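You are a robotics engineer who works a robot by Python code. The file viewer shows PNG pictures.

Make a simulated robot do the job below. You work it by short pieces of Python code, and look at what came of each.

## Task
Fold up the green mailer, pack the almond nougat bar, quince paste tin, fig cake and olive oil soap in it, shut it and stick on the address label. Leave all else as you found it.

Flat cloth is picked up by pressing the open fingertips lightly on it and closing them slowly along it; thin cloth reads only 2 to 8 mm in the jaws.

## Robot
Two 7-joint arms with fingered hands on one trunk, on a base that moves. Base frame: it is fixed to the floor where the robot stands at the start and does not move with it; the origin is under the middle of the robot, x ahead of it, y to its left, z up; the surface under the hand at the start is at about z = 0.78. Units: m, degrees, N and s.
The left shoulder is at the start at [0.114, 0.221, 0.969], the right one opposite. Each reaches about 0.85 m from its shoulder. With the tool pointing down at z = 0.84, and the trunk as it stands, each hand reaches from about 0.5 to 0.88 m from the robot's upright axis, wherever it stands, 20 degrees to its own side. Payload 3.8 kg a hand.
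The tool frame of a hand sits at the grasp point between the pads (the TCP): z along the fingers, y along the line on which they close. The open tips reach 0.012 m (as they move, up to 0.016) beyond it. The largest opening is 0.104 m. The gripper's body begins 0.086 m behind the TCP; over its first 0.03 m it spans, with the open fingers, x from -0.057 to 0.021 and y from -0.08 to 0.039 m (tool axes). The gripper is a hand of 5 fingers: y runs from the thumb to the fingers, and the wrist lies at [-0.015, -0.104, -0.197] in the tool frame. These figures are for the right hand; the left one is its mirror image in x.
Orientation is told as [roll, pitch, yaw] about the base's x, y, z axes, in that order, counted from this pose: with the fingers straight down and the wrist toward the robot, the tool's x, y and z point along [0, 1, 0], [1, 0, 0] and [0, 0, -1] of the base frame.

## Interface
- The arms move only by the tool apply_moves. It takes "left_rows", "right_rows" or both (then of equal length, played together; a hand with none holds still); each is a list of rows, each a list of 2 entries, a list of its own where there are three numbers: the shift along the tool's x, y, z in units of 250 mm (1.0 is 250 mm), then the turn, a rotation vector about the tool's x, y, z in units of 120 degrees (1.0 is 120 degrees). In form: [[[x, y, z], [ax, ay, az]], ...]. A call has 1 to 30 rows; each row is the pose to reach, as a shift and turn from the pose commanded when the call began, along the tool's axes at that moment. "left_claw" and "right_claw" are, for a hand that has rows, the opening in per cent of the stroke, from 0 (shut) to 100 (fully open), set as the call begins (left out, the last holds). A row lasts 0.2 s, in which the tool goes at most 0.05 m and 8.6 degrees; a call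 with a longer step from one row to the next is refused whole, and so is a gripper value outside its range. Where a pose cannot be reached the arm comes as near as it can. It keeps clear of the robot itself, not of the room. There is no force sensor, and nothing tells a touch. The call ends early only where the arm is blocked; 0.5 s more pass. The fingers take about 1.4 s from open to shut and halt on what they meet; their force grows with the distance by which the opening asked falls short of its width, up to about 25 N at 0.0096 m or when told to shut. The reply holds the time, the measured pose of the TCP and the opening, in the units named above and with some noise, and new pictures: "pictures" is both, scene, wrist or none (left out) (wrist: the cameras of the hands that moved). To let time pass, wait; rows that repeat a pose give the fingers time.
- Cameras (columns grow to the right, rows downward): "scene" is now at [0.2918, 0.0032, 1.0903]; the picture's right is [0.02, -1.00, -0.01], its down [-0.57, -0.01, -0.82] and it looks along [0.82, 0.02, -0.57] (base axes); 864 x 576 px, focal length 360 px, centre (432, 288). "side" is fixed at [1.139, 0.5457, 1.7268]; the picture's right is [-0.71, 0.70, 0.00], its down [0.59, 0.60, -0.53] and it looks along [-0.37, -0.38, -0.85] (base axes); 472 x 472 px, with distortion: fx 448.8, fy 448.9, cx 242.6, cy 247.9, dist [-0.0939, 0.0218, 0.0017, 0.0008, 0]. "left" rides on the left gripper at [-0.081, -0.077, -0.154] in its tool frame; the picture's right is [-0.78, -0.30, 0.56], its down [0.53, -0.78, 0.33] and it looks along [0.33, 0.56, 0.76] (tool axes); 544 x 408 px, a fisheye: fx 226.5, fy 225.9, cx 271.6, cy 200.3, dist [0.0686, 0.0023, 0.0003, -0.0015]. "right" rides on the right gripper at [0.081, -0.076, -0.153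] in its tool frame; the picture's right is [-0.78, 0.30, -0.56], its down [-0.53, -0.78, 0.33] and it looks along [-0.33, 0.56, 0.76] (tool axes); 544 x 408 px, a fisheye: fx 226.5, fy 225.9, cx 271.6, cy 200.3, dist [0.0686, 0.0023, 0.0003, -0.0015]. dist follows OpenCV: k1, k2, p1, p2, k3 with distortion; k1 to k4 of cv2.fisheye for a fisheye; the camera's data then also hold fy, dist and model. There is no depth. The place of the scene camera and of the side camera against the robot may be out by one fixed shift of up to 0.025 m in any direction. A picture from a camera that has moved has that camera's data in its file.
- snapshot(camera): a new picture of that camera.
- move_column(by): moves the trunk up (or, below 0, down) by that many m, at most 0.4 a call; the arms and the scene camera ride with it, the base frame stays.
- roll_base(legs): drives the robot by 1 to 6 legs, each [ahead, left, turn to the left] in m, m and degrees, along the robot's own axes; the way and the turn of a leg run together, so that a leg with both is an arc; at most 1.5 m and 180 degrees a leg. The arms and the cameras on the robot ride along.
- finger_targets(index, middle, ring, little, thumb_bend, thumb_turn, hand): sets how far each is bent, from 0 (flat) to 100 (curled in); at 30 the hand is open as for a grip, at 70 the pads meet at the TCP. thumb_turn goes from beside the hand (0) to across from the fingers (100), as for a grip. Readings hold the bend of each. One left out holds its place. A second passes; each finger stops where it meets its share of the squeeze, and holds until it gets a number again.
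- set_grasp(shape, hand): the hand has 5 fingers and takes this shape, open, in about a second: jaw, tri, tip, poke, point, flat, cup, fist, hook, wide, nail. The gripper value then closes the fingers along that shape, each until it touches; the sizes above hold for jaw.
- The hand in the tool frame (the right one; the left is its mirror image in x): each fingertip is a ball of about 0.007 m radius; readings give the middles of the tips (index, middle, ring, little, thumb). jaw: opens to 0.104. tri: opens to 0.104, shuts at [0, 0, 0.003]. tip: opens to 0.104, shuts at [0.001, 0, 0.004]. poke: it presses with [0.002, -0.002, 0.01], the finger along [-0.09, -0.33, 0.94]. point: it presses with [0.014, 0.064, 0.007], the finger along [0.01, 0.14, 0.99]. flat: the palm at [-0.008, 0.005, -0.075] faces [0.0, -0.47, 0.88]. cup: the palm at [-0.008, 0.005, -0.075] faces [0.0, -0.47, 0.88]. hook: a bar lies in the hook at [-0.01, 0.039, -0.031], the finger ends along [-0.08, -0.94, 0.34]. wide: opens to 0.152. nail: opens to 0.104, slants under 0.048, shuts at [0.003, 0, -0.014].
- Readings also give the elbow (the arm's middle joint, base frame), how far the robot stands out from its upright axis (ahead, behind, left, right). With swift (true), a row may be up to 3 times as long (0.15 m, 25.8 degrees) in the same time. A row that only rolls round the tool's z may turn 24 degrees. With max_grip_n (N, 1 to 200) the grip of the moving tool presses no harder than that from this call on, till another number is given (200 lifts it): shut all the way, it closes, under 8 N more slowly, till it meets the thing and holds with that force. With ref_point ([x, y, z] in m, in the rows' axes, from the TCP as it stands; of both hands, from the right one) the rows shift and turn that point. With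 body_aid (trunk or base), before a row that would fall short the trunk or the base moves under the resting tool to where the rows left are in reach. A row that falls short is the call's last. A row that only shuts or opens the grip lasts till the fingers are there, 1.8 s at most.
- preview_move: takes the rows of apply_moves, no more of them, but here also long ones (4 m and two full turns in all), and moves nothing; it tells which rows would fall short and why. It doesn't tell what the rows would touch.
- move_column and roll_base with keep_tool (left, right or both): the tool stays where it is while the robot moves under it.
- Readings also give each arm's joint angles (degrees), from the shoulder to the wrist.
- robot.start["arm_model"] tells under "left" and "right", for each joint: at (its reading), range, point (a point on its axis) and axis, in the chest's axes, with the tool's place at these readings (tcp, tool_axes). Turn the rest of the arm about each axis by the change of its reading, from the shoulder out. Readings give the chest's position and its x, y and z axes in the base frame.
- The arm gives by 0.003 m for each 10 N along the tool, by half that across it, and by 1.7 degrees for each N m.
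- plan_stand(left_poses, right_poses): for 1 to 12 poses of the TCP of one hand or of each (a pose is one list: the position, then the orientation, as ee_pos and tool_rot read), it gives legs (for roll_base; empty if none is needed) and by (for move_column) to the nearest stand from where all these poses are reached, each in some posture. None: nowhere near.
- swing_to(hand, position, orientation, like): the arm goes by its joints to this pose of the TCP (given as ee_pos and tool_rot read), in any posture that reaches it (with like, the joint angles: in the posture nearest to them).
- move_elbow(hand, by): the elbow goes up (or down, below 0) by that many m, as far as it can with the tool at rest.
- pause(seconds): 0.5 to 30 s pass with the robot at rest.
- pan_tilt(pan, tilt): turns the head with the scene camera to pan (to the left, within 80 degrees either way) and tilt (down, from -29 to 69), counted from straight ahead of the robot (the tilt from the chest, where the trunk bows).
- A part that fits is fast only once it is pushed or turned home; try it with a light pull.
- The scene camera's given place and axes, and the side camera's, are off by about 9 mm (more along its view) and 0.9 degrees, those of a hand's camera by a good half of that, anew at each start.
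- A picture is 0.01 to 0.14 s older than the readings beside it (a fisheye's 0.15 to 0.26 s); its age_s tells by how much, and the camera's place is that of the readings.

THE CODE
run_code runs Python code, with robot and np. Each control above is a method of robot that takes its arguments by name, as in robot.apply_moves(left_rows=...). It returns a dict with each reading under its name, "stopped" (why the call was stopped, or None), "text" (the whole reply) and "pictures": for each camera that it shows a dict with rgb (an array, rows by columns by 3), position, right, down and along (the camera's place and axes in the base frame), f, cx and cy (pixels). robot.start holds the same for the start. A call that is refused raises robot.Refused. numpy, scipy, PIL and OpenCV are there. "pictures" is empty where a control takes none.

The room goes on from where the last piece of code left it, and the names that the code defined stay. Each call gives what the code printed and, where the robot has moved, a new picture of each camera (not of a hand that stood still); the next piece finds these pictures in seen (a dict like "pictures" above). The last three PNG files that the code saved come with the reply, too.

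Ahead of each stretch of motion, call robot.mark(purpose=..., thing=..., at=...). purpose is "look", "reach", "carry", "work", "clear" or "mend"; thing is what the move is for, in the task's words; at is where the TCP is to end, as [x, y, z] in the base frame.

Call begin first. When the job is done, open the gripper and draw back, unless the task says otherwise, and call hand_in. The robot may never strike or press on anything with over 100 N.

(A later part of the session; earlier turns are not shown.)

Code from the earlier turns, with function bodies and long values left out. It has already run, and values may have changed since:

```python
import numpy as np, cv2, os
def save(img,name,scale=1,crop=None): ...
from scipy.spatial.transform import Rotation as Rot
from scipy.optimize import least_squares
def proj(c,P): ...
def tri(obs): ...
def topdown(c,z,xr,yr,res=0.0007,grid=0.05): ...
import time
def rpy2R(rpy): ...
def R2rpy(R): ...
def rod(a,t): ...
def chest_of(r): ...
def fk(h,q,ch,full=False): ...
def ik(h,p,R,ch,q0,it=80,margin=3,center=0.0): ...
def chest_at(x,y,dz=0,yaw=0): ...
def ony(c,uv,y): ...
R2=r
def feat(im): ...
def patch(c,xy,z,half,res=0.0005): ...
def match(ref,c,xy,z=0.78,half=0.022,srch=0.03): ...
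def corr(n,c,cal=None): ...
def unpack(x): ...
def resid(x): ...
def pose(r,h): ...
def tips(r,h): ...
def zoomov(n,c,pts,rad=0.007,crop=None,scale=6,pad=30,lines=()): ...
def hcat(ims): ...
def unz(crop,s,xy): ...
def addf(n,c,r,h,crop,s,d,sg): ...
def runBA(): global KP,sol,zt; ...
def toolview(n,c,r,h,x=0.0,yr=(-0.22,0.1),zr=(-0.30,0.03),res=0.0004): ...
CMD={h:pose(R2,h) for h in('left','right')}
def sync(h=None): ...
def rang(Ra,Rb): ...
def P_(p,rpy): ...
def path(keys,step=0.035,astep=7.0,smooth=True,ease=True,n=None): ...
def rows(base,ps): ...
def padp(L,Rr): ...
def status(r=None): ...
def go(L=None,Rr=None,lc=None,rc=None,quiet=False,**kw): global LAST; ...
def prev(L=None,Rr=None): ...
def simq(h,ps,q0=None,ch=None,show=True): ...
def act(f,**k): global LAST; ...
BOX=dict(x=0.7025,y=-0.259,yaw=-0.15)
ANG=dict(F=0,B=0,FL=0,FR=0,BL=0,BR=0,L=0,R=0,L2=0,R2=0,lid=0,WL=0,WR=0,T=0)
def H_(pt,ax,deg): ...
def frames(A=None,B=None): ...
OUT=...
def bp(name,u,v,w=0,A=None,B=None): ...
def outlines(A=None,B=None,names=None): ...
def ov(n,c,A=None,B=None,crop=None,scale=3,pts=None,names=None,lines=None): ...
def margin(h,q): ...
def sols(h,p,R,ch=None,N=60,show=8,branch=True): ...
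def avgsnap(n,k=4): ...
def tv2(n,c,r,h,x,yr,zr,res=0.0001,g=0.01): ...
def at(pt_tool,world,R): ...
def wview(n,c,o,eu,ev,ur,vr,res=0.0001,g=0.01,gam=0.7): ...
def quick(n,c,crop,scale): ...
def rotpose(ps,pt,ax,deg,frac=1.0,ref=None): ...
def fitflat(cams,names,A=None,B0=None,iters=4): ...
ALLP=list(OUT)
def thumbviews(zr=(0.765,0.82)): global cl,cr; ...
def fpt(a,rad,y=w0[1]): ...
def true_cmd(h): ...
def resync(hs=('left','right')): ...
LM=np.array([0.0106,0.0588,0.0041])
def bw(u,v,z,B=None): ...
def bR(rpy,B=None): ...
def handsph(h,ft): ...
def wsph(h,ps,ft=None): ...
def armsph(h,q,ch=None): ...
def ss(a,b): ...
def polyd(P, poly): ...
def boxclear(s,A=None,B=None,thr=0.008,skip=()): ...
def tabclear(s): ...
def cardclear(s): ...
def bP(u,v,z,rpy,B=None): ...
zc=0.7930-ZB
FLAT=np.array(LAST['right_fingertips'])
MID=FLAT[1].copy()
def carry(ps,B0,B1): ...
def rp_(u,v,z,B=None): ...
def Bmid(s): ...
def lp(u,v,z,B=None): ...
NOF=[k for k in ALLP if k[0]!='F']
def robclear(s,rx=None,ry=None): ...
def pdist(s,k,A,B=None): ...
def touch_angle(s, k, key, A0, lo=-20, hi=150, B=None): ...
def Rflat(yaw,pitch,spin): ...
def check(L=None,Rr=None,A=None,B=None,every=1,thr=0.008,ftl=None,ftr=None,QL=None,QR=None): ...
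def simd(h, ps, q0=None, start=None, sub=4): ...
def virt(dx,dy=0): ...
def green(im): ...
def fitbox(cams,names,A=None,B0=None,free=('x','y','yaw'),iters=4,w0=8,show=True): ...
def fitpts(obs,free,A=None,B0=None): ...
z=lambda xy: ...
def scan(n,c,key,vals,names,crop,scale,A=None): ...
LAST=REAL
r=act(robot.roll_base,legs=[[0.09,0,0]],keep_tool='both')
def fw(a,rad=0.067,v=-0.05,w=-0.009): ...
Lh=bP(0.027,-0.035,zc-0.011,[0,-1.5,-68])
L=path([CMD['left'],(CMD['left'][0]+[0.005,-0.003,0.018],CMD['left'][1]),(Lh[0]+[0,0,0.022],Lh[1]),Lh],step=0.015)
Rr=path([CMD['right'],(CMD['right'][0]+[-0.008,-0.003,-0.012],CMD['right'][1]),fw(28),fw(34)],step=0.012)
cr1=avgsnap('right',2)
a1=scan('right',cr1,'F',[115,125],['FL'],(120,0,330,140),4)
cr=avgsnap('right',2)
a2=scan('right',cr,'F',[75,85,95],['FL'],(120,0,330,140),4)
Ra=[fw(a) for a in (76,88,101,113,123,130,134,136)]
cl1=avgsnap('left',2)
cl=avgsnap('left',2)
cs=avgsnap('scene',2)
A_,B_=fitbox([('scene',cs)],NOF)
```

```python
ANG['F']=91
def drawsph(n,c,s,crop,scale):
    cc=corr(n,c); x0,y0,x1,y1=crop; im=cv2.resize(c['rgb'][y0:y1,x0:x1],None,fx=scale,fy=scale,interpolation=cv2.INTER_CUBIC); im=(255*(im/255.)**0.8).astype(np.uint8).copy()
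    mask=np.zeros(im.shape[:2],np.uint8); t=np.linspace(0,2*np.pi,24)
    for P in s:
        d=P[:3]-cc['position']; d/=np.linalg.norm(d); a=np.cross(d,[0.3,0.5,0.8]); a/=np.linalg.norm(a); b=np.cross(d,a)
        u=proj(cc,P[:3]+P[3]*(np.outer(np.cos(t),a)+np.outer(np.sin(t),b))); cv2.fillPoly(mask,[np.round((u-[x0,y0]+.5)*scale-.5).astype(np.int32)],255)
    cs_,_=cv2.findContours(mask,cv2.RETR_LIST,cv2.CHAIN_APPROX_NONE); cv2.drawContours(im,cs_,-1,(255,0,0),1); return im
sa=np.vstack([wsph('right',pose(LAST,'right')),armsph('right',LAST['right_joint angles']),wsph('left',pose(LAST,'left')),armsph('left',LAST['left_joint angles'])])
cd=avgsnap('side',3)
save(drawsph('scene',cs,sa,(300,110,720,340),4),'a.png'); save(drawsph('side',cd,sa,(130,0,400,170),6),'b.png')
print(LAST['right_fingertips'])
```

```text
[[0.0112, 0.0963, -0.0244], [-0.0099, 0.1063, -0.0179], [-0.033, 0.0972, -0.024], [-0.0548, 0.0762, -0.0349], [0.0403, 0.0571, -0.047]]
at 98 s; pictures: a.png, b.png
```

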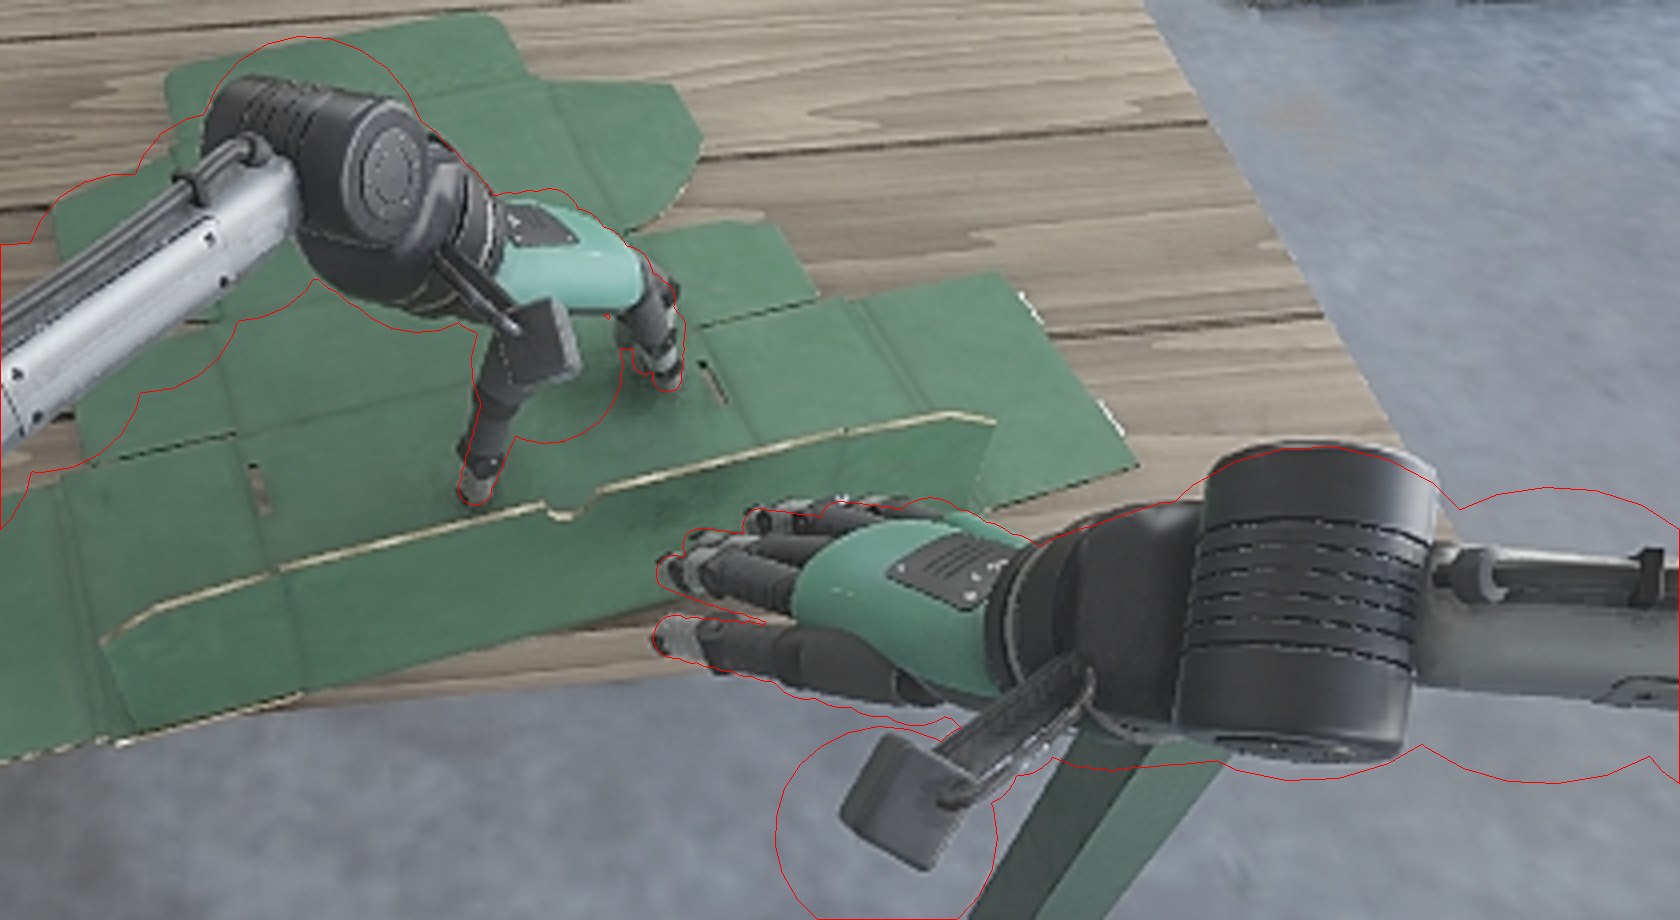

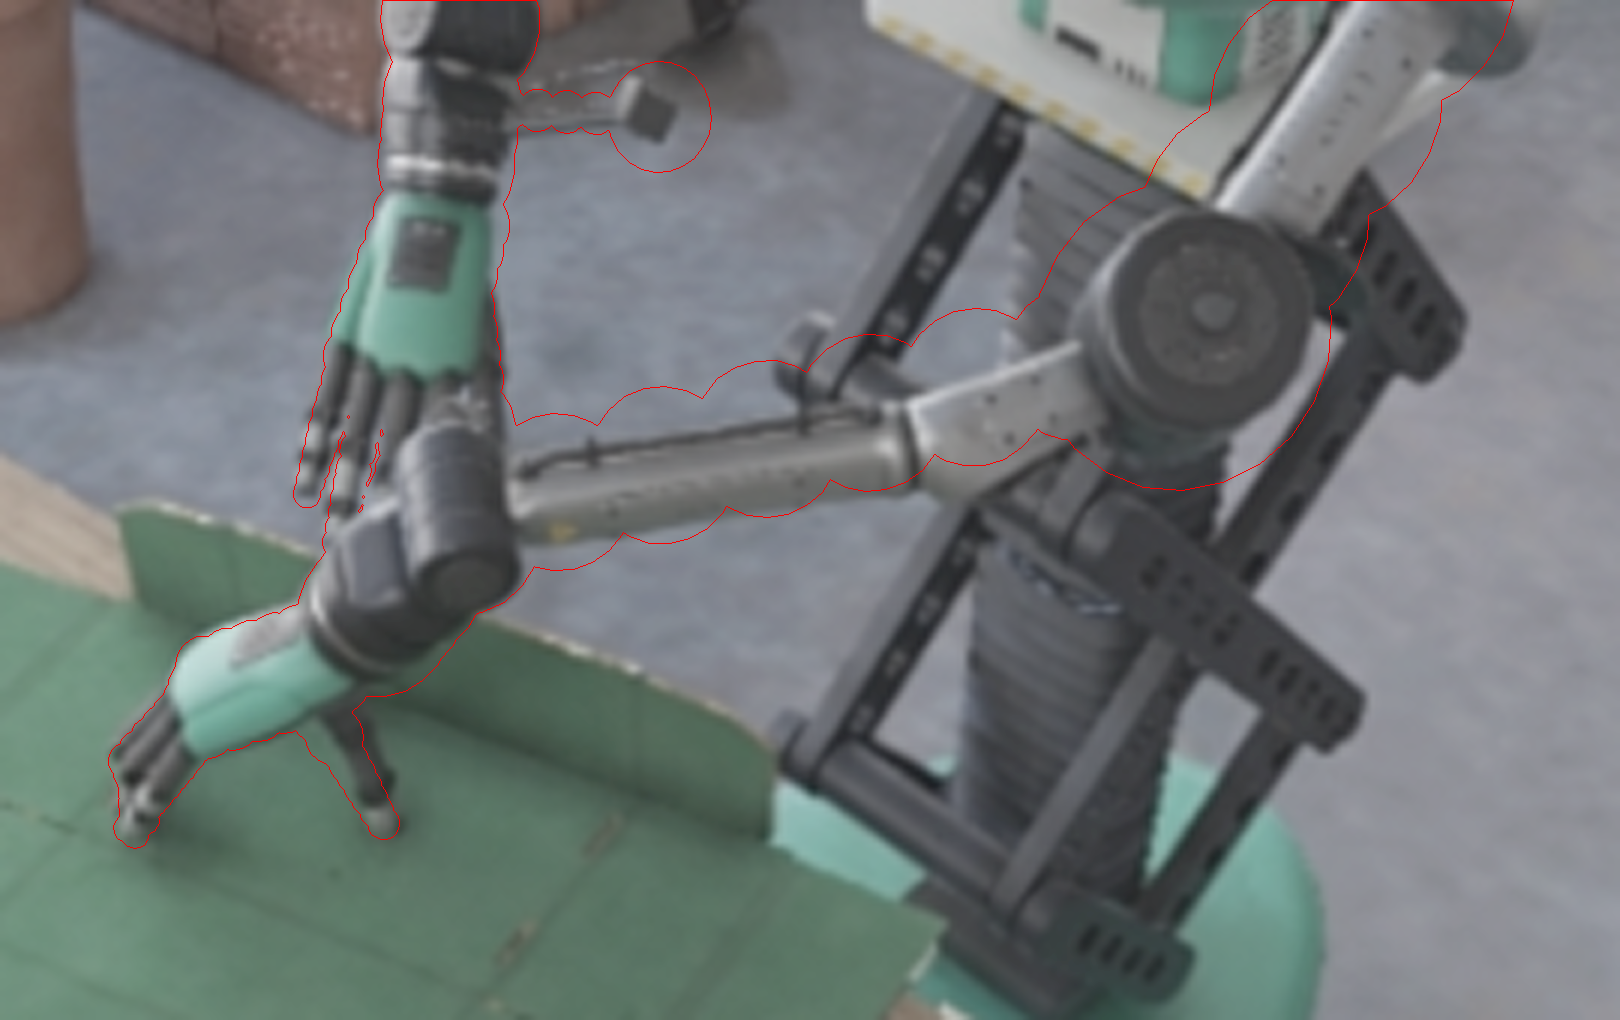

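```python
_frames0=frames
def frames(A=None,B=None):
    B={**BOX,**(B or {})}; T=_frames0(A,B)
    if B.get('tilt'):
        T0=T['base']; M=T0@H_([B.get('uf',-0.034),0,-0.0015],[0,-1,0],B['tilt'])@np.linalg.inv(T0); T={k:M@v for k,v in T.items()}
    return T
_hs0=handsph
def handsph(h,ft):
    s=_hs0(h,ft); sg=1 if h=='right' else -1
    s[-1]=(sg*0.088,-0.084,-0.166,0.021,7); return s
def armsph(h,q,ch=None):
    _,_,pts,_=fk(h,q,ch or chest_of(LAST),True); o=[]
    for t in np.linspace(0,1,9): o.append((*(pts[3]*(1-t)+pts[5]*t),0.031,8))
    o.append((*pts[3],0.065,9))
    for t in np.linspace(0.2,1,5): o.append((*(pts[1]*(1-t)+pts[3]*t),0.045,9))
    return np.array(o)
PA={k:(np.array(o),np.roll(np.array(o),-1,0)-np.array(o)) for k,o in OUT.items()}
def pd(P,k):
    a,e=PA[k]; r=P[:,None,:2]-a[None]; t=np.clip((r*e).sum(2)/(e*e).sum(1),0,1); d=np.linalg.norm(r-t[...,None]*e,axis=2).min(1)
    cr=e[:,0]*r[...,1]-e[:,1]*r[...,0]; d[(cr>=0).all(1)|(cr<=0).all(1)]=0; return d
def panel_clear(s,T,k,side=0):
    P=(s[:,:3]-T[k][:3,3])@T[k][:3,:3]; d2=pd(P,k); d=np.hypot(d2,P[:,2])
    if side: # must stay on this side where it overlaps the panel
        wrong=P[:,2]*side<0; d=np.where(wrong,d2-np.minimum(np.abs(P[:,2]),0.03)*(d2<0.004),d)
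    return d-s[:,3]-0.0014
def tabd(s):
    a=np.radians(5.2); u=(s[:,0]-0.4726)*np.cos(a)+(s[:,1]+0.30)*np.sin(a); dz=np.maximum(s[:,2]-0.7805,0.70-s[:,2]); du=-u
    return np.where((du>0)&(dz>0),np.hypot(du,dz),np.maximum(du,dz))-s[:,3]
def bodyd(s,rx,ry):
    x=s[:,0]-rx; y=s[:,1]-ry; z=s[:,2]
    return np.minimum(np.linalg.norm(np.maximum(np.stack([x-0.135,np.abs(y)-0.125,z-0.96],1),0),axis=1),np.hypot(np.maximum(np.hypot(x,y)-0.19,0),np.maximum(1.03-z,0)))-s[:,3]
WR_={'right':np.array([-0.015,-0.104,-0.197]),'left':np.array([0.015,-0.104,-0.197])}
def shoulder(h,rx,ry): return np.array([rx+0.034,ry+(0.221 if h=='left' else -0.221),1.202])
def optR(h,ft,tip,steps,R0s,rob,sides={},panels=None,other=None,wsm=0.012,wpr=0.002,reach=(0.31,0.585),mg=0.005,verbose=True):
    # steps: dict(A,B,pos,touch=panel); optimise the attitude of every step, tip held at pos
    s0=handsph(h,ft); tp=np.array(ft[tip]) if np.isscalar(tip) else np.array(tip); n=len(steps); Ts=[frames(s.get('A'),s.get('B')) for s in steps]; sh=shoulder(h,*rob)
    near=np.linalg.norm(s0[:,:3]-tp,axis=1); panels=panels or ALLP
    mgv=np.clip((near-0.004)*0.12,0,mg)
    def one(i,R):
        s=s0.copy(); p=steps[i]['pos']-R@tp; s[:,:3]=p+s0[:,:3]@R.T; o=[]
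        for k in panels:
            d=panel_clear(s,Ts[i],k,{**sides,**steps[i].get('sides',{})}.get(k,0)); m=(mgv*0-0.0006 if k==steps[i].get('touch') else mgv)
            if k==steps[i].get('touch'): m=np.where(s0[:,4]<4,-0.0006,mg)
            o.append(np.sqrt((np.maximum(m-d,0)**2).sum()))
        o.append(np.sqrt((np.maximum(mgv-tabd(s),0)**2).sum())); o.append(np.maximum(0.03-bodyd(s,*rob),0).max()*0.7)
        D=np.linalg.norm(p+R@WR_[h]-sh); o.append(max(D-reach[1],0)*0.7+max(reach[0]-D,0)*0.7)
        ot=steps[i].get('other',other)
        o.append(0 if ot is None else max(0.02-ss(s,ot)[0],0)*0.7)
        return np.array(o)
    def Rs(x): return [Rot.from_rotvec(x[3*i:3*i+3]).as_matrix()@R0s[i] for i in range(n)]
    m1=len(panels)+4
    def f(x):
        R=Rs(x); o=[np.r_[one(i,R[i]),wpr*x[3*i:3*i+3]] for i in range(n)]
        return np.concatenate(o+[wsm*Rot.from_matrix(R[i+1]@R[i].T).as_rotvec() for i in range(n-1)])
    Sp=np.zeros(((m1+3)*n+3*(n-1),3*n))
    for i in range(n): Sp[(m1+3)*i:(m1+3)*(i+1),3*i:3*i+3]=1
    for i in range(n-1): Sp[(m1+3)*n+3*i:(m1+3)*n+3*i+3,3*i:3*i+6]=1
    so=least_squares(f,np.zeros(3*n),jac_sparsity=Sp,diff_step=None,max_nfev=45); R=Rs(so.x); nm=list(panels)+['table','body','reach','other']
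    if verbose:
        for i in range(n):
            o=one(i,R[i]); print('  ',i,np.round(R2rpy(R[i])),{nm[j]:round(o[j]*1000,1) for j in range(len(o)) if o[j]>0.0012})
        print('  cost',so.cost*1e6,'total turn',round(sum(rang(R[i],R[i+1]) for i in range(n-1))))
    return [(steps[i]['pos']-R[i]@tp,R[i]) for i in range(n)]
BT=dict(x=0.507,y=-0.30,yaw=5.2)
def RflatB(yaw,pitch,spin,B=None):
    R=bR([0,pitch,yaw],B); return rod(R@np.array([0,0.86,0.51]),np.radians(spin))@R
ths=[(20,0),(10,18),(0,35),(0,50),(0,70),(0,90),(0,110),(0,133)]
def bsteps(v=-0.10,r=0.066): return [dict(A=dict(B=a),B={**BT,'tilt':t},pos=bp('B',0.079+r,v,-0.0085,dict(B=a),{**BT,'tilt':t}),touch='B') for t,a in ths]
PN=['B','BR','WR','lid','T','R','R2','FR','base']; SD=dict(B=-1,BR=-1,WR=-1,lid=-1,R=1,R2=1,base=1)
t0=time.time()
TUCK=FLAT.copy(); TUCK[4]=[0.0,0.005,-0.03]
for rob in ((0.12,-0.335),):
    print('palm down, tucked, index'); optR('right',TUCK,0,bsteps(),[RflatB(np.interp(a+t,[20,90],[75,100]),np.interp(a+t,[20,50,90,133],[-18,-25,-10,5]),0,BT) for t,a in ths],rob,SD,PN)
    print('palm down, flat, mid'); optR('right',FLAT,1,bsteps(),[RflatB(np.interp(a+t,[20,90],[75,110]),np.interp(a+t,[20,50,90,133],[-18,-25,-10,5]),-20,BT) for t,a in ths],rob,SD,PN)
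    print('palm to wall, mid'); optR('right',FLAT,1,bsteps(),[RflatB(np.interp(a+t,[20,90],[75,92]),np.interp(a+t,[20,90,133],[-28,-20,0]),np.interp(a+t,[20,90,133],[160,90,70]),BT) for t,a in ths],rob,SD,PN)
print(time.time()-t0)
```

```text
palm down, tucked, index
   0 [ -7. -40.  87.] {'BR': np.float64(30.5), 'R2': np.float64(4.3), 'table': np.float64(19.6), 'reach': np.float64(22.5)}
   1 [-17. -32. 102.] {'B': np.float64(2.2), 'BR': np.float64(36.8), 'WR': np.float64(6.6), 'table': np.float64(13.2), 'reach': np.float64(35.6)}
   2 [  1. -17.  98.] {'B': np.float64(7.0), 'BR': np.float64(33.6), 'WR': np.float64(12.6), 'table': np.float64(1.7), 'reach': np.float64(32.1)}
   3 [  2. -12.  96.] {'B': np.float64(7.0), 'BR': np.float64(26.3), 'WR': np.float64(9.6), 'reach': np.float64(11.7)}
   4 [ -6. -13. 106.] {'BR': np.float64(10.2), 'WR': np.float64(5.9), 'reach': np.float64(6.0)}
   5 [ -1.  -9. 105.] {}
   6 [ -0.  -3. 105.] {}
   7 [ -0.   3. 105.] {}
  cost 4120.87391043973 total turn 72
palm down, flat, mid
   0 [-21. -39. 102.] {'BR': np.float64(26.1), 'R': np.float64(9.6), 'table': np.float64(12.9), 'reach': np.float64(28.8)}
   1 [-30. -33. 112.] {'BR': np.float64(35.6), 'WR': np.float64(4.5), 'table': np.float64(18.3), 'reach': np.float64(37.8)}
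   2 [-35. -24. 122.] {'BR': np.float64(38.0), 'WR': np.float64(14.1), 'lid': np.float64(1.4), 'table': np.float64(15.0), 'reach': np.float64(46.5)}
   3 [-48. -14. 133.] {'BR': np.float64(21.8), 'WR': np.float64(13.3), 'lid': np.float64(1.9), 'reach': np.float64(36.0)}
   4 [-41.  15. 153.] {'BR': np.float64(2.8), 'WR': np.float64(5.3), 'reach': np.float64(6.8)}
   5 [-35.  17. 161.] {}
   6 [-30.  18. 166.] {}
   7 [-26.  19. 169.] {}
  cost 5498.612147994169 total turn 95
palm to wall, mid
   0 [147.  29.  70.] {'B': np.float64(3.9), 'BR': np.float64(36.3), 'WR': np.float64(14.8), 'lid': np.float64(6.2), 'table': np.float64(24.0), 'reach': np.float64(43.6)}
   1 [136.  27.  68.] {'B': np.float64(4.1), 'BR': np.float64(39.1), 'WR': np.float64(27.2), 'lid': np.float64(8.0), 'table': np.float64(21.0), 'reach': np.float64(53.8)}
   2 [130.  29.  70.] {'B': np.float64(1.3), 'BR': np.float64(39.3), 'WR': np.float64(34.4), 'lid': np.float64(7.7), 'table': np.float64(20.1), 'reach': np.float64(63.7)}
   3 [117.  20.  65.] {'BR': np.float64(25.6), 'WR': np.float64(28.5), 'lid': np.float64(6.7), 'table': np.float64(7.8), 'reach': np.float64(58.6)}
   4 [92. 54. 76.] {'BR': np.float64(14.1), 'WR': np.float64(18.6), 'reach': np.float64(40.0)}
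   5 [70. 43. 67.] {}
   6 [64. 37. 69.] {}
   7 [56. 36. 70.] {}
  cost 12149.374780977485 total turn 117
14.629621505737305
at 98 s; pictures: none, as the robot has not moved
```

```python
BQ=dict(x=0.520,y=-0.30,yaw=-84.8)
rob=tuple(LAST['robot x, y, heading'][:2])
def RflatW(yaw,pitch,spin):
    R=rpy2R([0,pitch,yaw]); return rod(R@np.array([0,0.86,0.51]),np.radians(spin))@R
Lhold=at(LM,bw(-0.012,-0.01,0.008,BQ),bR([0,3,0],BQ)); ql,ep,er=ik('left',*Lhold,chest_of(LAST),LAST['left_joint angles']); print(ql,ep,er)
oth=np.vstack([wsph('left',Lhold),armsph('left',ql)])
for a in (0,110,125,135): print(a,boxclear(oth,dict(B=a),BQ,thr=0.015))
ths=[-12,0,15,32,50,70,90,112,135]
def bsteps(r=0.066): return [dict(A=dict(B=max(a,0)),B=BQ,pos=bp('B',0.079+r,np.interp(a,[30,90],[-0.085,-0.06]),-0.0085,dict(B=a),BQ),touch='B') for a in ths]
PN=['B','BR','WR','lid','T','R','R2','FR','base']; SD=dict(B=-1,BR=-1,WR=-1,lid=-1)
print('mid'); pm=optR('right',FLAT,1,bsteps(),[RflatW(np.interp(a,[0,90],[45,60]),np.interp(a,[0,50,90,133],[-50,-35,-10,5]),0) for a in ths],rob,SD,PN,other=oth)
Q,w,stp,mg=simd('right',path([CMD['right'],(np.array([0.22,-0.58,0.85]),RflatW(45,-20,0)),(pm[0][0]+[-0.12,-0.05,-0.01],pm[0][1]),pm[0]])+pm[1:]); print(np.round(Q),w,stp,mg)
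```

```text
[ 51.4171  28.7    -55.9324  74.7721  79.3342 -67.1292 -55.5697] 1.6181428211076137e-06 0.0005324398653283024
0 ['base:mid+ -1', 'F:thumb- 2']
110 ['base:mid+ -1', 'F:thumb- 2']
125 ['base:mid+ -1', 'F:thumb- 2']
135 ['base:mid+ -1', 'F:thumb- 2', 'lid:palm+ 3', 'T:wrist+ -19']
mid
   0 [ -1. -46.  60.] {}
   1 [ -1. -45.  61.] {}
   2 [ -1. -43.  62.] {}
   3 [ -1. -40.  63.] {}
   4 [ -2. -37.  64.] {}
   5 [ -2. -35.  66.] {}
   6 [ -1. -32.  67.] {}
   7 [ -1. -30.  67.] {}
   8 [ -1. -29.  67.] {}
  cost 3.34235631113198 total turn 18
[[  73.   69. -102.  132.   32.  -43.   51.]
 [  72.   78. -103.  136.   28.  -38.   49.]
 [  70.   86. -105.  140.   26.  -32.   46.]
 [  69.   95. -107.  142.   24.  -24.   42.]
 [  66.  103. -107.  143.   24.  -15.   37.]
 [  61.  109. -106.  142.   25.   -5.   32.]
 [  57.  113. -106.  140.   23.    4.   30.]
 [  56.  115. -108.  138.   21.   12.   28.]
 [  56.  115. -110.  135.   21.   18.   26.]
 [  61.  110. -116.  129.   23.   25.   22.]
 [  66.  100. -126.  119.   31.   33.   12.]
 [  65.   85. -132.  106.   43.   44.    2.]
 [  59.   72. -132.   92.   50.   56.   -1.]
 [  53.   61. -131.   79.   52.   65.    0.]
 [  49.   54. -129.   68.   53.   72.    3.]
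 [  50.   52. -129.   66.   53.   72.    4.]
 [  51.   50. -128.   64.   53.   71.    6.]
 [  52.   48. -128.   62.   54.   69.    8.]
 [  53.   46. -127.   60.   54.   68.   10.]
 [  54.   43. -127.   58.   54.   67.   12.]
 [  55.   41. -126.   55.   54.   66.   15.]
 [  58.   44. -127.   59.   53.   65.   15.]
 [  64.   49. -129.   68.   51.   59.   15.]
 [  70.   53. -131.   76.   48.   54.   16.]
 [  77.   55. -133.   82.   45.   48.   18.]
 [  82.   55. -135.   86.   43.   42.   22.]
 [  86.   54. -136.   89.   42.   37.   24.]
 [  86.   53. -134.   92.   43.   32.   23.]
 [  83.   50. -131.   92.   46.   28.   20.]] 0.00015399009557976758 14.429381260173827 1.4118419093462933
at 98 s; pictures: none, as the robot has not moved
```

```python
JAW={'left':np.array(R2['left_fingertips']),'right':np.array(R2['right_fingertips'])}
JSH=np.array([[0.006,0.007,0.004],[-0.011,0.007,0.004],[-0.027,0.008,0],[-0.042,0.01,-0.012],[0,-0.008,0.003]])
def jawft(h,pc):
    sh=JSH*([-1,1,1] if h=='left' else 1); t=pc/100; o=sh*(1-t)+JAW[h]*t; o[:,2]+=0.004*4*t*(1-t); return o
B_start=dict(BOX)
Lp=bP(-0.078,0.03,0.062,[0,0,0])
L=path([CMD['left'],bP(0.022,-0.03,0.04,[0,0,-66]),bP(-0.02,0.0,0.112,[0,0,-40]),bP(-0.076,0.03,0.112,[0,0,-3]),Lp],step=0.03)
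Rpark=(np.array([0.25,-0.60,0.87]),RflatW(42,-15,0))
Rr=path([CMD['right'],(CMD['right'][0]+[-0.02,-0.04,0.02],CMD['right'][1]),Rpark],step=0.03)
print(len(L),len(Rr)); QL=simq('left',L); QR=simq('right',Rr); check(L,Rr,ftl=jawft('left',60),QL=QL,QR=QR); prev(L,Rr)
def Bi(B0,B1,s): return {k:B0[k]+(B1[k]-B0[k])*s for k in('x','y','yaw')}
ease=lambda n:(lambda u:u-0.5*np.sin(2*np.pi*u)/(2*np.pi))(np.arange(1,n+1)/n)
SS=ease(20); Lt=[carry(Lp,B_start,Bi(B_start,BQ,s)) for s in SS]; QT=simq('left',Lt,QL[-1])
check(Lt,[Rpark],B=lambda i:Bi(B_start,BQ,SS[i]),ftl=jawft('left',3),QL=QT,QR=QR[-1:],every=2,thr=-0.003)
cake=np.array([[0.585,0.037],[0.487,0.027],[0.585,0.093]])
for s in SS[::2]:
    Pq=np.vstack(outlines(None,Bi(B_start,BQ,s))); print(round(s,2),'min x %.3f max y %.3f min y %.3f'%(Pq[:,0].min(),Pq[:,1].max(),Pq[:,1].min()),end=' | ')
```

```text
14 9
left worst 0.0000 0.0 min [  45.   11.  -62.   57.    7. -100.  -18.] max [ 58.  22. -57. 105.  57. -51.  76.] end [ 45.  17. -62. 100.   7. -95.  76.]
right worst 0.0001 0.0 min [  56.   65. -119.  129.   36.  -46.  -73.] max [ 83. 121. -94. 140. 124.  -7.  50.] end [  83.  121. -119.  137.  124.  -18.  -73.]
0 L['base:thumb+ 5']
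every row is in reach
left fingertips at the last pose, as now bent (base frame): [[0.526, -0.279, 0.841], [0.522, -0.263, 0.84], [0.518, -0.246, 0.844], [0.51, -0.233, 0.863], [0.412, -0.308, 0.843]]
right fingertips at the last pose, as now bent (base frame): [[0.307, -0.534, 0.918], [0.329, -0.543, 0.912], [0.337, -0.566, 0.918], [0.335, -0.598, 0.924], [0.255, -0.541, 0.93]]
left worst 0.0000 0.0 min [ 44.  19. -62.  63.   8. -94. -62.] max [ 63.  41. -60. 107.  91. -54.  74.] end [ 63.  27. -61.  63.  91. -68. -62.]
0.03 min x 0.406 max y 0.007 min y -0.599 | 0.09 min x 0.433 max y 0.005 min y -0.598 | 0.17 min x 0.467 max y -0.003 min y -0.591 | 0.29 min x 0.410 max y 0.006 min y -0.600 | 0.43 min x 0.343 max y -0.001 min y -0.594 | 0.57 min x 0.284 max y -0.029 min y -0.629 | 0.71 min x 0.245 max y -0.072 min y -0.675 | 0.83 min x 0.226 max y -0.118 min y -0.697 | 0.91 min x 0.220 max y -0.157 min y -0.702 | 0.97 min x 0.220 max y -0.187 min y -0.701 |
at 100 s; pictures: scene, side
```

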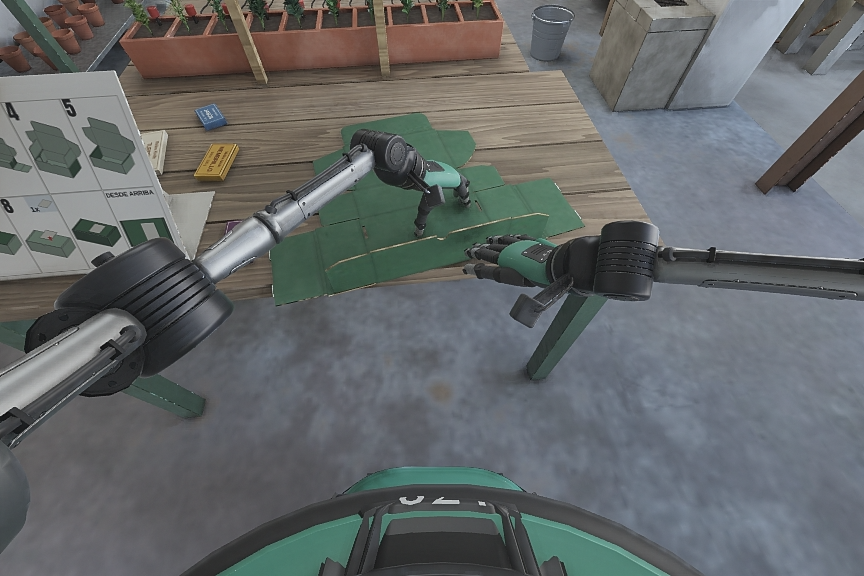

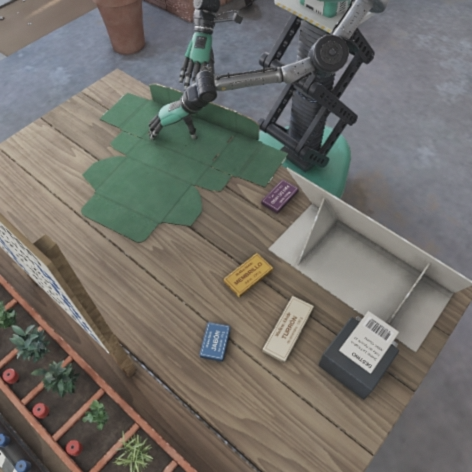

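```python
Rpark=(np.array([0.335,-0.545,0.865]),RflatW(33,0,0))
Rr=path([CMD['right'],(CMD['right'][0]+[-0.015,-0.04,0.012],CMD['right'][1]),Rpark],step=0.025); QR=simq('right',Rr)
check(L,Rr,ftl=jawft('left',60),QL=QL,QR=QR); check(Lt,[Rpark],B=lambda i:Bi(B_start,BQ,SS[i]),ftl=jawft('left',3),QL=QT,QR=QR[-1:],every=2,thr=-0.003)
robot.mark(purpose="reach",thing="green mailer's front wall",at=Lp[0].tolist())
L1=L[:3]; L2=L[3:]
if go(L[:2],Rr[:2],quiet=True) and go(L[2:],Rr[2:],lc=45):
    go([CMD['left']],None,lc=0,max_grip_n=20); print(LAST['left_bend'],tips(LAST,'left'))
    cl=avgsnap('left',2); cs=avgsnap('scene',2); A_,B_=fitbox([('scene',cs)],NOF); BOX.update(B_)
    save(ov('left',cl,crop=(100,0,544,408),scale=3),'a.png')
```

```text
right worst 0.0000 0.0 min [  74.   64. -103.  128.   36.  -46.   24.] max [  79.   91. -101.  135.   53.  -34.   51.] end [  79.   91. -103.  135.   53.  -34.   24.]
0 L['base:thumb+ 5']
NOTE ["left joints allow a turn about the tool's z of: [40.0, -100.0]", "right joints allow a turn about the tool's z of: [120.0, -210.0]"]
NOTE ["left joints allow a turn about the tool's z of: [200.0, -40.0]", "right joints allow a turn about the tool's z of: [130.0, -200.0]"]
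left [ 0.4682 -0.2873  0.8445] [0.1, 0.1, 17.0] err mm [-0.9  3.4  0.5] 0.3deg w 0.0469 jaw q [ 44.  18. -62. 100.   7. -95.  76.]
right [ 0.335  -0.5448  0.8657] [0.0, 0.1, 32.7] err mm [0.  0.2 0.7] 0.3deg w 0.0962 flat q [  76.   92. -100.  135.   53.  -34.   25.]
t 105.0 stopped None
NOTE ["left joints allow a turn about the tool's z of: [200.0, -40.0]"]
left [ 0.4682 -0.2876  0.8445] [0.0, 0.1, 17.0] err mm [-0.9  3.1  0.5] 0.3deg w 0.0002 jaw q [ 44.  18. -62. 100.   7. -95.  76.]
right [ 0.335  -0.5448  0.8655] [0.0, 0.2, 32.7] err mm [0.  0.2 0.5] 0.4deg w 0.0962 flat q [  76.   91. -100.  135.   53.  -34.   25.]
t 107.3 stopped None
[71.0, 71.0, 71.0, 71.0, 69.0, 100.0] [[ 0.4758 -0.2923  0.8414]
 [ 0.4689 -0.2762  0.8408]
 [ 0.4644 -0.2598  0.8442]
 [ 0.46   -0.2446  0.8572]
 [ 0.4595 -0.2904  0.8412]]
{'x': 0.5529, 'y': -0.2963, 'yaw': 17.4042} n 257 med 0.37
left crop (100, 0, 544, 408) scale 3
at 107 s; pictures: scene, right, left, side, a.png
```

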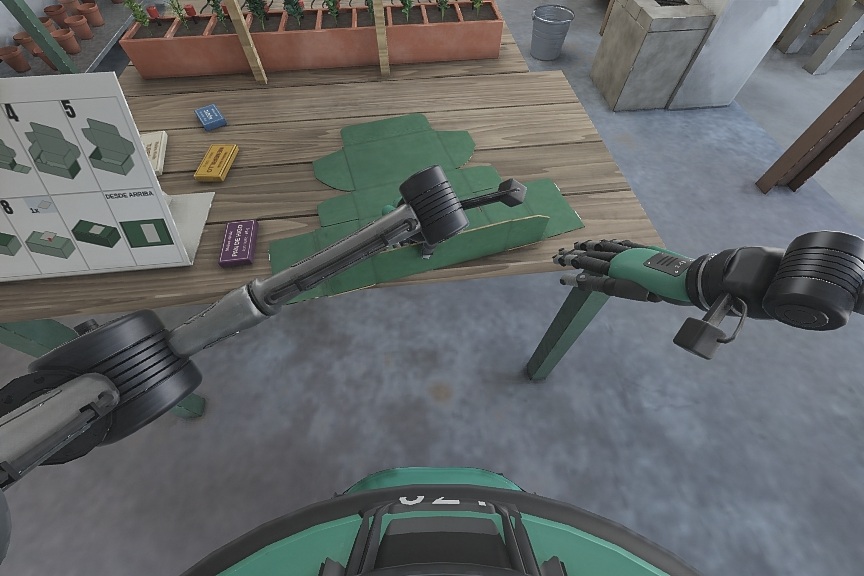

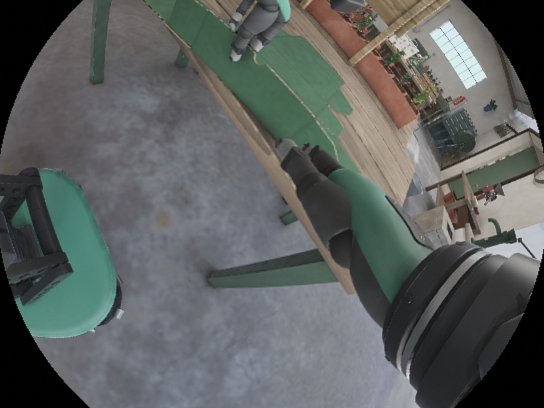

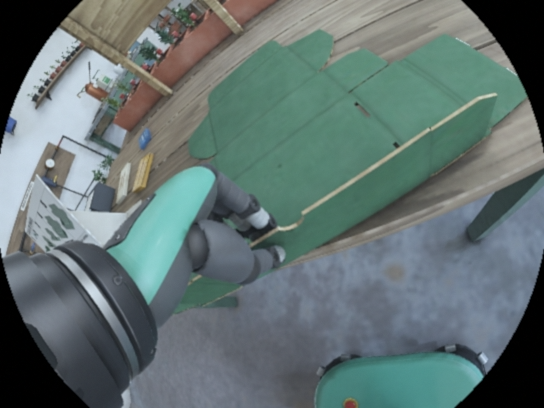

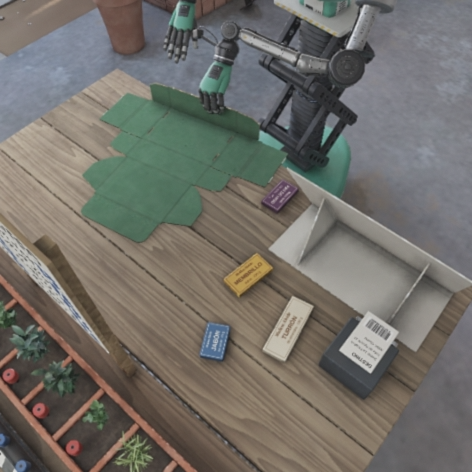

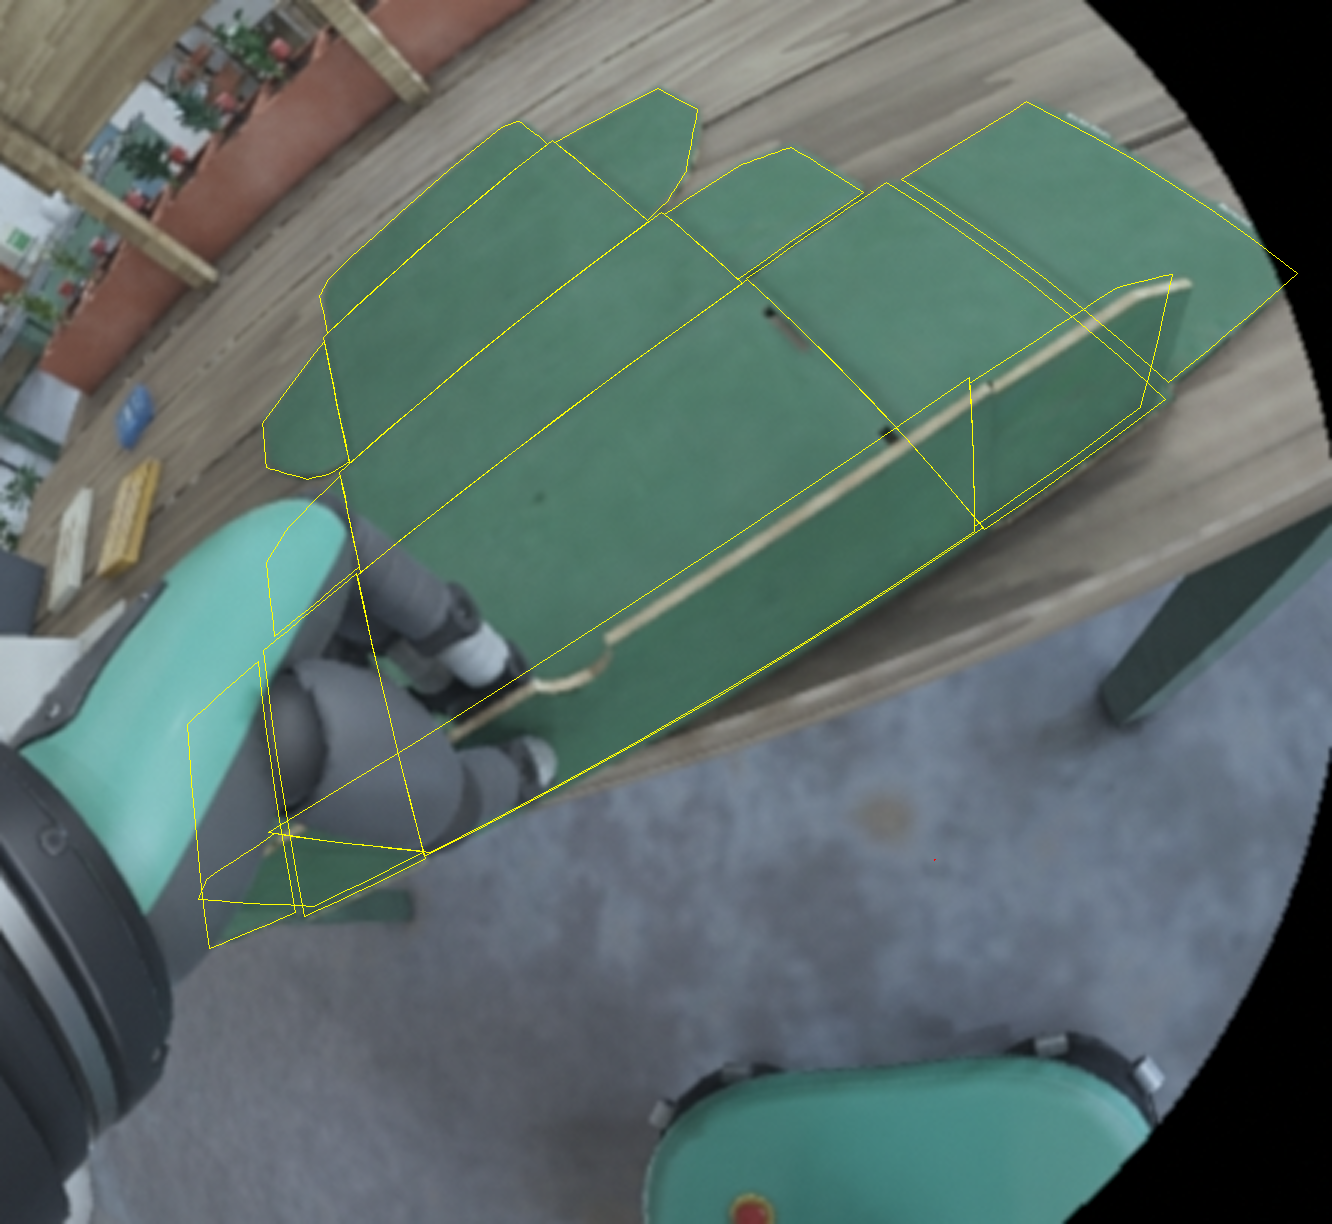

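```python
import time, inspect
print(BOX, ANG)
print(len(Lt), Lt[0][0], Lt[-1][0], R2rpy(Lt[-1][1]))
print(CMD['left'][0], R2rpy(CMD['left'][1]))
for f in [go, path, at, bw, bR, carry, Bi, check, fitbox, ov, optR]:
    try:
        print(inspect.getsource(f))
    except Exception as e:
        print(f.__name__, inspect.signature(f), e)
```

```text
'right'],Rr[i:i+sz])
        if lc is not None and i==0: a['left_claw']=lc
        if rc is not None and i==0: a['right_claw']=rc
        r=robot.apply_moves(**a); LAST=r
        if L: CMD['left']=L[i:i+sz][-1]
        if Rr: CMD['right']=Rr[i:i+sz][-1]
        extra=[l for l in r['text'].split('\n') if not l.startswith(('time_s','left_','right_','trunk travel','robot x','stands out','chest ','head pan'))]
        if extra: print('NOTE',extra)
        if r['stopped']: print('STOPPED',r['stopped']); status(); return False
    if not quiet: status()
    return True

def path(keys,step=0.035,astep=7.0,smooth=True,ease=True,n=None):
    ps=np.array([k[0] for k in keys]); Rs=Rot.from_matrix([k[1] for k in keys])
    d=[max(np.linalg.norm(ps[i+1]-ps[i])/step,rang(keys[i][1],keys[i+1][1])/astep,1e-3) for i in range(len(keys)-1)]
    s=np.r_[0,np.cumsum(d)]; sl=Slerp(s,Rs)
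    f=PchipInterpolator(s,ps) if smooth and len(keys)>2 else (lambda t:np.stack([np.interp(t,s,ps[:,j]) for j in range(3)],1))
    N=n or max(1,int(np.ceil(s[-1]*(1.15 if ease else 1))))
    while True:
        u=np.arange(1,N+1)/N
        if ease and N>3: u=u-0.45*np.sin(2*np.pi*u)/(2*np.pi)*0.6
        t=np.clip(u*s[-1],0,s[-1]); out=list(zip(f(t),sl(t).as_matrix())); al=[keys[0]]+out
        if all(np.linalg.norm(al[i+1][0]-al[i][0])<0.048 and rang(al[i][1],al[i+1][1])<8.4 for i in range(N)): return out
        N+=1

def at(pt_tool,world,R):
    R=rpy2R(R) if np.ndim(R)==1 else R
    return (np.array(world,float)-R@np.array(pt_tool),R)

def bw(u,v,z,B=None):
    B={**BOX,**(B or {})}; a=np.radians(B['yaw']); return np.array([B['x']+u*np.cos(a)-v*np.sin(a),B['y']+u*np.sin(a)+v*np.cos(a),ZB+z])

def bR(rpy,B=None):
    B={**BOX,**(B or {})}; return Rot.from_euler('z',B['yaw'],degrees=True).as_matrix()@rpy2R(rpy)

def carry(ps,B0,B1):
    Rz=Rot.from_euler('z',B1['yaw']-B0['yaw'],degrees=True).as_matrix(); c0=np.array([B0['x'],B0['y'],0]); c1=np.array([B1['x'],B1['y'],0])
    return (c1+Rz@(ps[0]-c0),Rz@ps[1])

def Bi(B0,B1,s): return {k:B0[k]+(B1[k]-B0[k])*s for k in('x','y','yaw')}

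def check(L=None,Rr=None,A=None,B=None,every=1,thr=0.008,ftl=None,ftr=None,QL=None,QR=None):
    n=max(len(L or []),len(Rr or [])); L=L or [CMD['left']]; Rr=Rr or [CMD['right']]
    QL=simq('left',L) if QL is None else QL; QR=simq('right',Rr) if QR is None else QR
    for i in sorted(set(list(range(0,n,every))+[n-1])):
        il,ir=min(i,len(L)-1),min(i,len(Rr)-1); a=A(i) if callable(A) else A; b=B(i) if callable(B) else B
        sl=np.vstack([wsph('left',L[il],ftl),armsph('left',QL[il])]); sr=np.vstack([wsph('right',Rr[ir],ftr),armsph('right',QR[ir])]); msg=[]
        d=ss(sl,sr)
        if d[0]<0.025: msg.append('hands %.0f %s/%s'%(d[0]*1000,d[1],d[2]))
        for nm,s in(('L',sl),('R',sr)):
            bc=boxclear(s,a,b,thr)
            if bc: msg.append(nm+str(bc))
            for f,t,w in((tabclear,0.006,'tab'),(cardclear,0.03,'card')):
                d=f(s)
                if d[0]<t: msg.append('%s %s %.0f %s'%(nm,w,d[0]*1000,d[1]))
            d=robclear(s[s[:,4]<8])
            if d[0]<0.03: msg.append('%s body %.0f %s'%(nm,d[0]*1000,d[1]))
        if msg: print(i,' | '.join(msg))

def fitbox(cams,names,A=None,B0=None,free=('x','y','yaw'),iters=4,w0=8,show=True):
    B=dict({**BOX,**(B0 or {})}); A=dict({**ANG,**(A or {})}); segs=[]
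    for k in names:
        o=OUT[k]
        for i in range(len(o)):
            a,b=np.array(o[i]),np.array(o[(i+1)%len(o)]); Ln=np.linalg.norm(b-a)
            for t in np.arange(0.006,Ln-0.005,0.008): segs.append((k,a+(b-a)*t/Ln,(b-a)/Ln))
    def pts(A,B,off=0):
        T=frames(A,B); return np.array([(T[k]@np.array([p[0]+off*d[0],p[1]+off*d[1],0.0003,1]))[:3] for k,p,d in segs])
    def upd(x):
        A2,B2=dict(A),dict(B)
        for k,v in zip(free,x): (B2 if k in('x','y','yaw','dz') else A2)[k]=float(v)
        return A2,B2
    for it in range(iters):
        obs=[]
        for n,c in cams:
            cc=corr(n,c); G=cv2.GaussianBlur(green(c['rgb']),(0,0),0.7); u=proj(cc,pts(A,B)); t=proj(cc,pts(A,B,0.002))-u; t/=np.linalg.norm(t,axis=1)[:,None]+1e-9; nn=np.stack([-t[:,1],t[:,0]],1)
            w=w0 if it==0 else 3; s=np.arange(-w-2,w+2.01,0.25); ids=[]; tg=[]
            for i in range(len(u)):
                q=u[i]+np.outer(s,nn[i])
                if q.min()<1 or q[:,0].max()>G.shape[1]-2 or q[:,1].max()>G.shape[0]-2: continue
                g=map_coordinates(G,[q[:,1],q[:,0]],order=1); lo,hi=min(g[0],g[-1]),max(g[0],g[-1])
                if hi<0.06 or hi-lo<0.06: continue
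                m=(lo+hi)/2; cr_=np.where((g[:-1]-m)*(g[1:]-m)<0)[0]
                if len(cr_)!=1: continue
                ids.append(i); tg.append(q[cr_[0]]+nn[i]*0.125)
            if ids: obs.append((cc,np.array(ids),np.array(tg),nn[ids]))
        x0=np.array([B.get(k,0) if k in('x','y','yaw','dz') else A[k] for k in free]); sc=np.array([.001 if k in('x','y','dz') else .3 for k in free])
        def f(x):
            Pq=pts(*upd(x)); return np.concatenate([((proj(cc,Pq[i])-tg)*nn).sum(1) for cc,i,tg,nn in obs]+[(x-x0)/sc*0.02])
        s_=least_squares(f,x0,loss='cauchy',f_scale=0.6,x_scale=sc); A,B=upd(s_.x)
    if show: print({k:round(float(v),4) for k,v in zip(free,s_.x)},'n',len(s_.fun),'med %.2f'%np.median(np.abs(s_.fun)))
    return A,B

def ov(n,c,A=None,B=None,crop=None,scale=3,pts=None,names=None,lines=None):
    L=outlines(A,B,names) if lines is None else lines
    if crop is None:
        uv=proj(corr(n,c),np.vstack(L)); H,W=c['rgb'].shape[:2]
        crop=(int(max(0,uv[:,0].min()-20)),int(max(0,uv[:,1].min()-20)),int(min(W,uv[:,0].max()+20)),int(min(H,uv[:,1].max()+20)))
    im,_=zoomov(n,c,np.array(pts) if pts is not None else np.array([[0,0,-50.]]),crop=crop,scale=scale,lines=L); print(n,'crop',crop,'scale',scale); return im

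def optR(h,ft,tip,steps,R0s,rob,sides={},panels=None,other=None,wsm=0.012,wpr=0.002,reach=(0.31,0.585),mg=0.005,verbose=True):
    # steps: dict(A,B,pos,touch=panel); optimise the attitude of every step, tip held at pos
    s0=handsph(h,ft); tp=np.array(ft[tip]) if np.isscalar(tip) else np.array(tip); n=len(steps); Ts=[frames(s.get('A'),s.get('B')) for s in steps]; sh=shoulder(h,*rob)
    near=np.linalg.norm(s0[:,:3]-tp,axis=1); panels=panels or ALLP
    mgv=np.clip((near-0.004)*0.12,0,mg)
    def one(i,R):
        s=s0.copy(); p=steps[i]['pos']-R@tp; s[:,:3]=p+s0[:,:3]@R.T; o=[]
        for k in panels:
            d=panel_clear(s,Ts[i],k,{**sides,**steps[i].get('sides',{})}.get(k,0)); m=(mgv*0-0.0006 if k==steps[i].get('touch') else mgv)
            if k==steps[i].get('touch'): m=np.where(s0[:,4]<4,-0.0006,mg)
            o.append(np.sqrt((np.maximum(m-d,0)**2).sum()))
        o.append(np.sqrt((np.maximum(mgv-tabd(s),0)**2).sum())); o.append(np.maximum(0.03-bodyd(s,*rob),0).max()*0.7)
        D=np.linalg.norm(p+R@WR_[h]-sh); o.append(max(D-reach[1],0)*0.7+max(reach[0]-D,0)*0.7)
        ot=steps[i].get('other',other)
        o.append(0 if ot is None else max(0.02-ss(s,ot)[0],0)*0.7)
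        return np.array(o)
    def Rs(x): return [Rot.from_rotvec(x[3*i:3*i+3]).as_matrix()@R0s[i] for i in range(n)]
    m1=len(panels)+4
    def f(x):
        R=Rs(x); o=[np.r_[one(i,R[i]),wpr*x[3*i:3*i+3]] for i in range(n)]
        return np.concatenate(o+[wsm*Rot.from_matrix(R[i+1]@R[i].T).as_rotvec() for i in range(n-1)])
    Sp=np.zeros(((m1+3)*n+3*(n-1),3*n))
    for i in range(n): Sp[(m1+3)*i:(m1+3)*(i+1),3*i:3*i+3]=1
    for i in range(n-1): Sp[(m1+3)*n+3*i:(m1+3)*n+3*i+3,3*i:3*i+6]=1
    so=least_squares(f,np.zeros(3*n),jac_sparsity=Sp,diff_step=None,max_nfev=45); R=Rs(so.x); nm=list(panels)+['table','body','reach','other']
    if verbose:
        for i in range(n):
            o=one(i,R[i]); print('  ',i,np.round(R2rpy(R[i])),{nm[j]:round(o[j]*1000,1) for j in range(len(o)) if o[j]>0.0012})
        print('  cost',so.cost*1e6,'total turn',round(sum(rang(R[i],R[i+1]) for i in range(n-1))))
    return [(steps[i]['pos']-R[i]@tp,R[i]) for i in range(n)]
at 107 s; pictures: none, as the robot has not moved
```

```python
print({k:round(v,4) for k,v in BOX.items()}, ANG)
print(len(Lt), Lt[0][0], Lt[-1][0], R2rpy(Lt[-1][1]))
print(CMD['left'][0], R2rpy(CMD['left'][1]))
print(OUT)
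```

```text
{'x': 0.5529, 'y': -0.2963, 'yaw': 17.4042} {'F': 91, 'B': 0, 'FL': 0, 'FR': 0, 'BL': 0, 'BR': 0, 'L': 0, 'R': 0, 'L2': 0, 'R2': 0, 'lid': 0, 'WL': 0, 'WR': 0, 'T': 0}
20 [ 0.4686 -0.2871  0.844 ] [ 0.5428 -0.2196  0.844 ] [  0.    0.  -84.8]
[ 0.4691 -0.2907  0.844 ] [ 0.      0.     17.2832]
{'base': [(-0.079, -0.1235), (0.079, -0.1235), (0.079, 0.1235), (-0.079, 0.1235)], 'F': [(-0.079, -0.1205), (-0.1625, -0.1205), (-0.1625, 0.1205), (-0.079, 0.1205)], 'B': [(0.079, -0.1205), (0.1615, -0.1205), (0.1615, 0.1205), (0.079, 0.1205)], 'lid': [(0.1615, -0.1115), (0.3135, -0.1115), (0.3135, 0.1115), (0.1615, 0.1115)], 'T': [(0.3135, -0.107), (0.378, -0.107), (0.3915, -0.094), (0.3915, 0.094), (0.378, 0.107), (0.3135, 0.107)], 'FL': [(-0.083, 0.1205), (-0.083, 0.195), (-0.1455, 0.195), (-0.157, 0.17), (-0.16, 0.1205)], 'BL': [(0.083, 0.1205), (0.083, 0.195), (0.1425, 0.195), (0.155, 0.17), (0.158, 0.1205)], 'WL': [(0.163, 0.1115), (0.167, 0.128), (0.18, 0.148), (0.228, 0.186), (0.281, 0.186), (0.308, 0.1115)], 'L': [(-0.08, 0.1235), (0.08, 0.1235), (0.08, 0.2065), (-0.08, 0.2065)], 'L2': [(-0.076, 0.2125), (0.076, 0.2125), (0.074, 0.294), (-0.074, 0.294)], 'FR': [(-0.083, -0.1205), (-0.083, -0.195), (-0.1455, -0.195), (-0.157, -0.17), (-0.16, -0.1205)], 'BR': [(0.083, -0.1205), (0.083, -0.195), (0.1425, -0.195), (0.155, -0.17), (0.158, -0.1205)], 'WR': [(0.163, -0.1115), (0.167, -0.128), (0.18, -0.148), (0.228, -0.186), (0.281, -0.186), (0.308, -0.1115)], 'R': [(-0.08, -0.1235), (0.08, -0.1235), (0.08, -0.2065), (-0.08, -0.2065)], 'R2': [(-0.076, -0.2125), (0.076, -0.2125), (0.074, -0.294), (-0.074, -0.294)]}
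at 107 s; pictures: none, as the robot has not moved
```

```python
cs=avgsnap('scene',3); cd=avgsnap('side',3); cl=avgsnap('left',2); crr=avgsnap('right',2)
save(cs['rgb'],'a.png',1.5); save(cd['rgb'],'b.png',2.2); save(hcat([cl['rgb'],crr['rgb']]),'c.png',1.4)
```

```text
at 107 s; pictures: a.png, b.png, c.png
```

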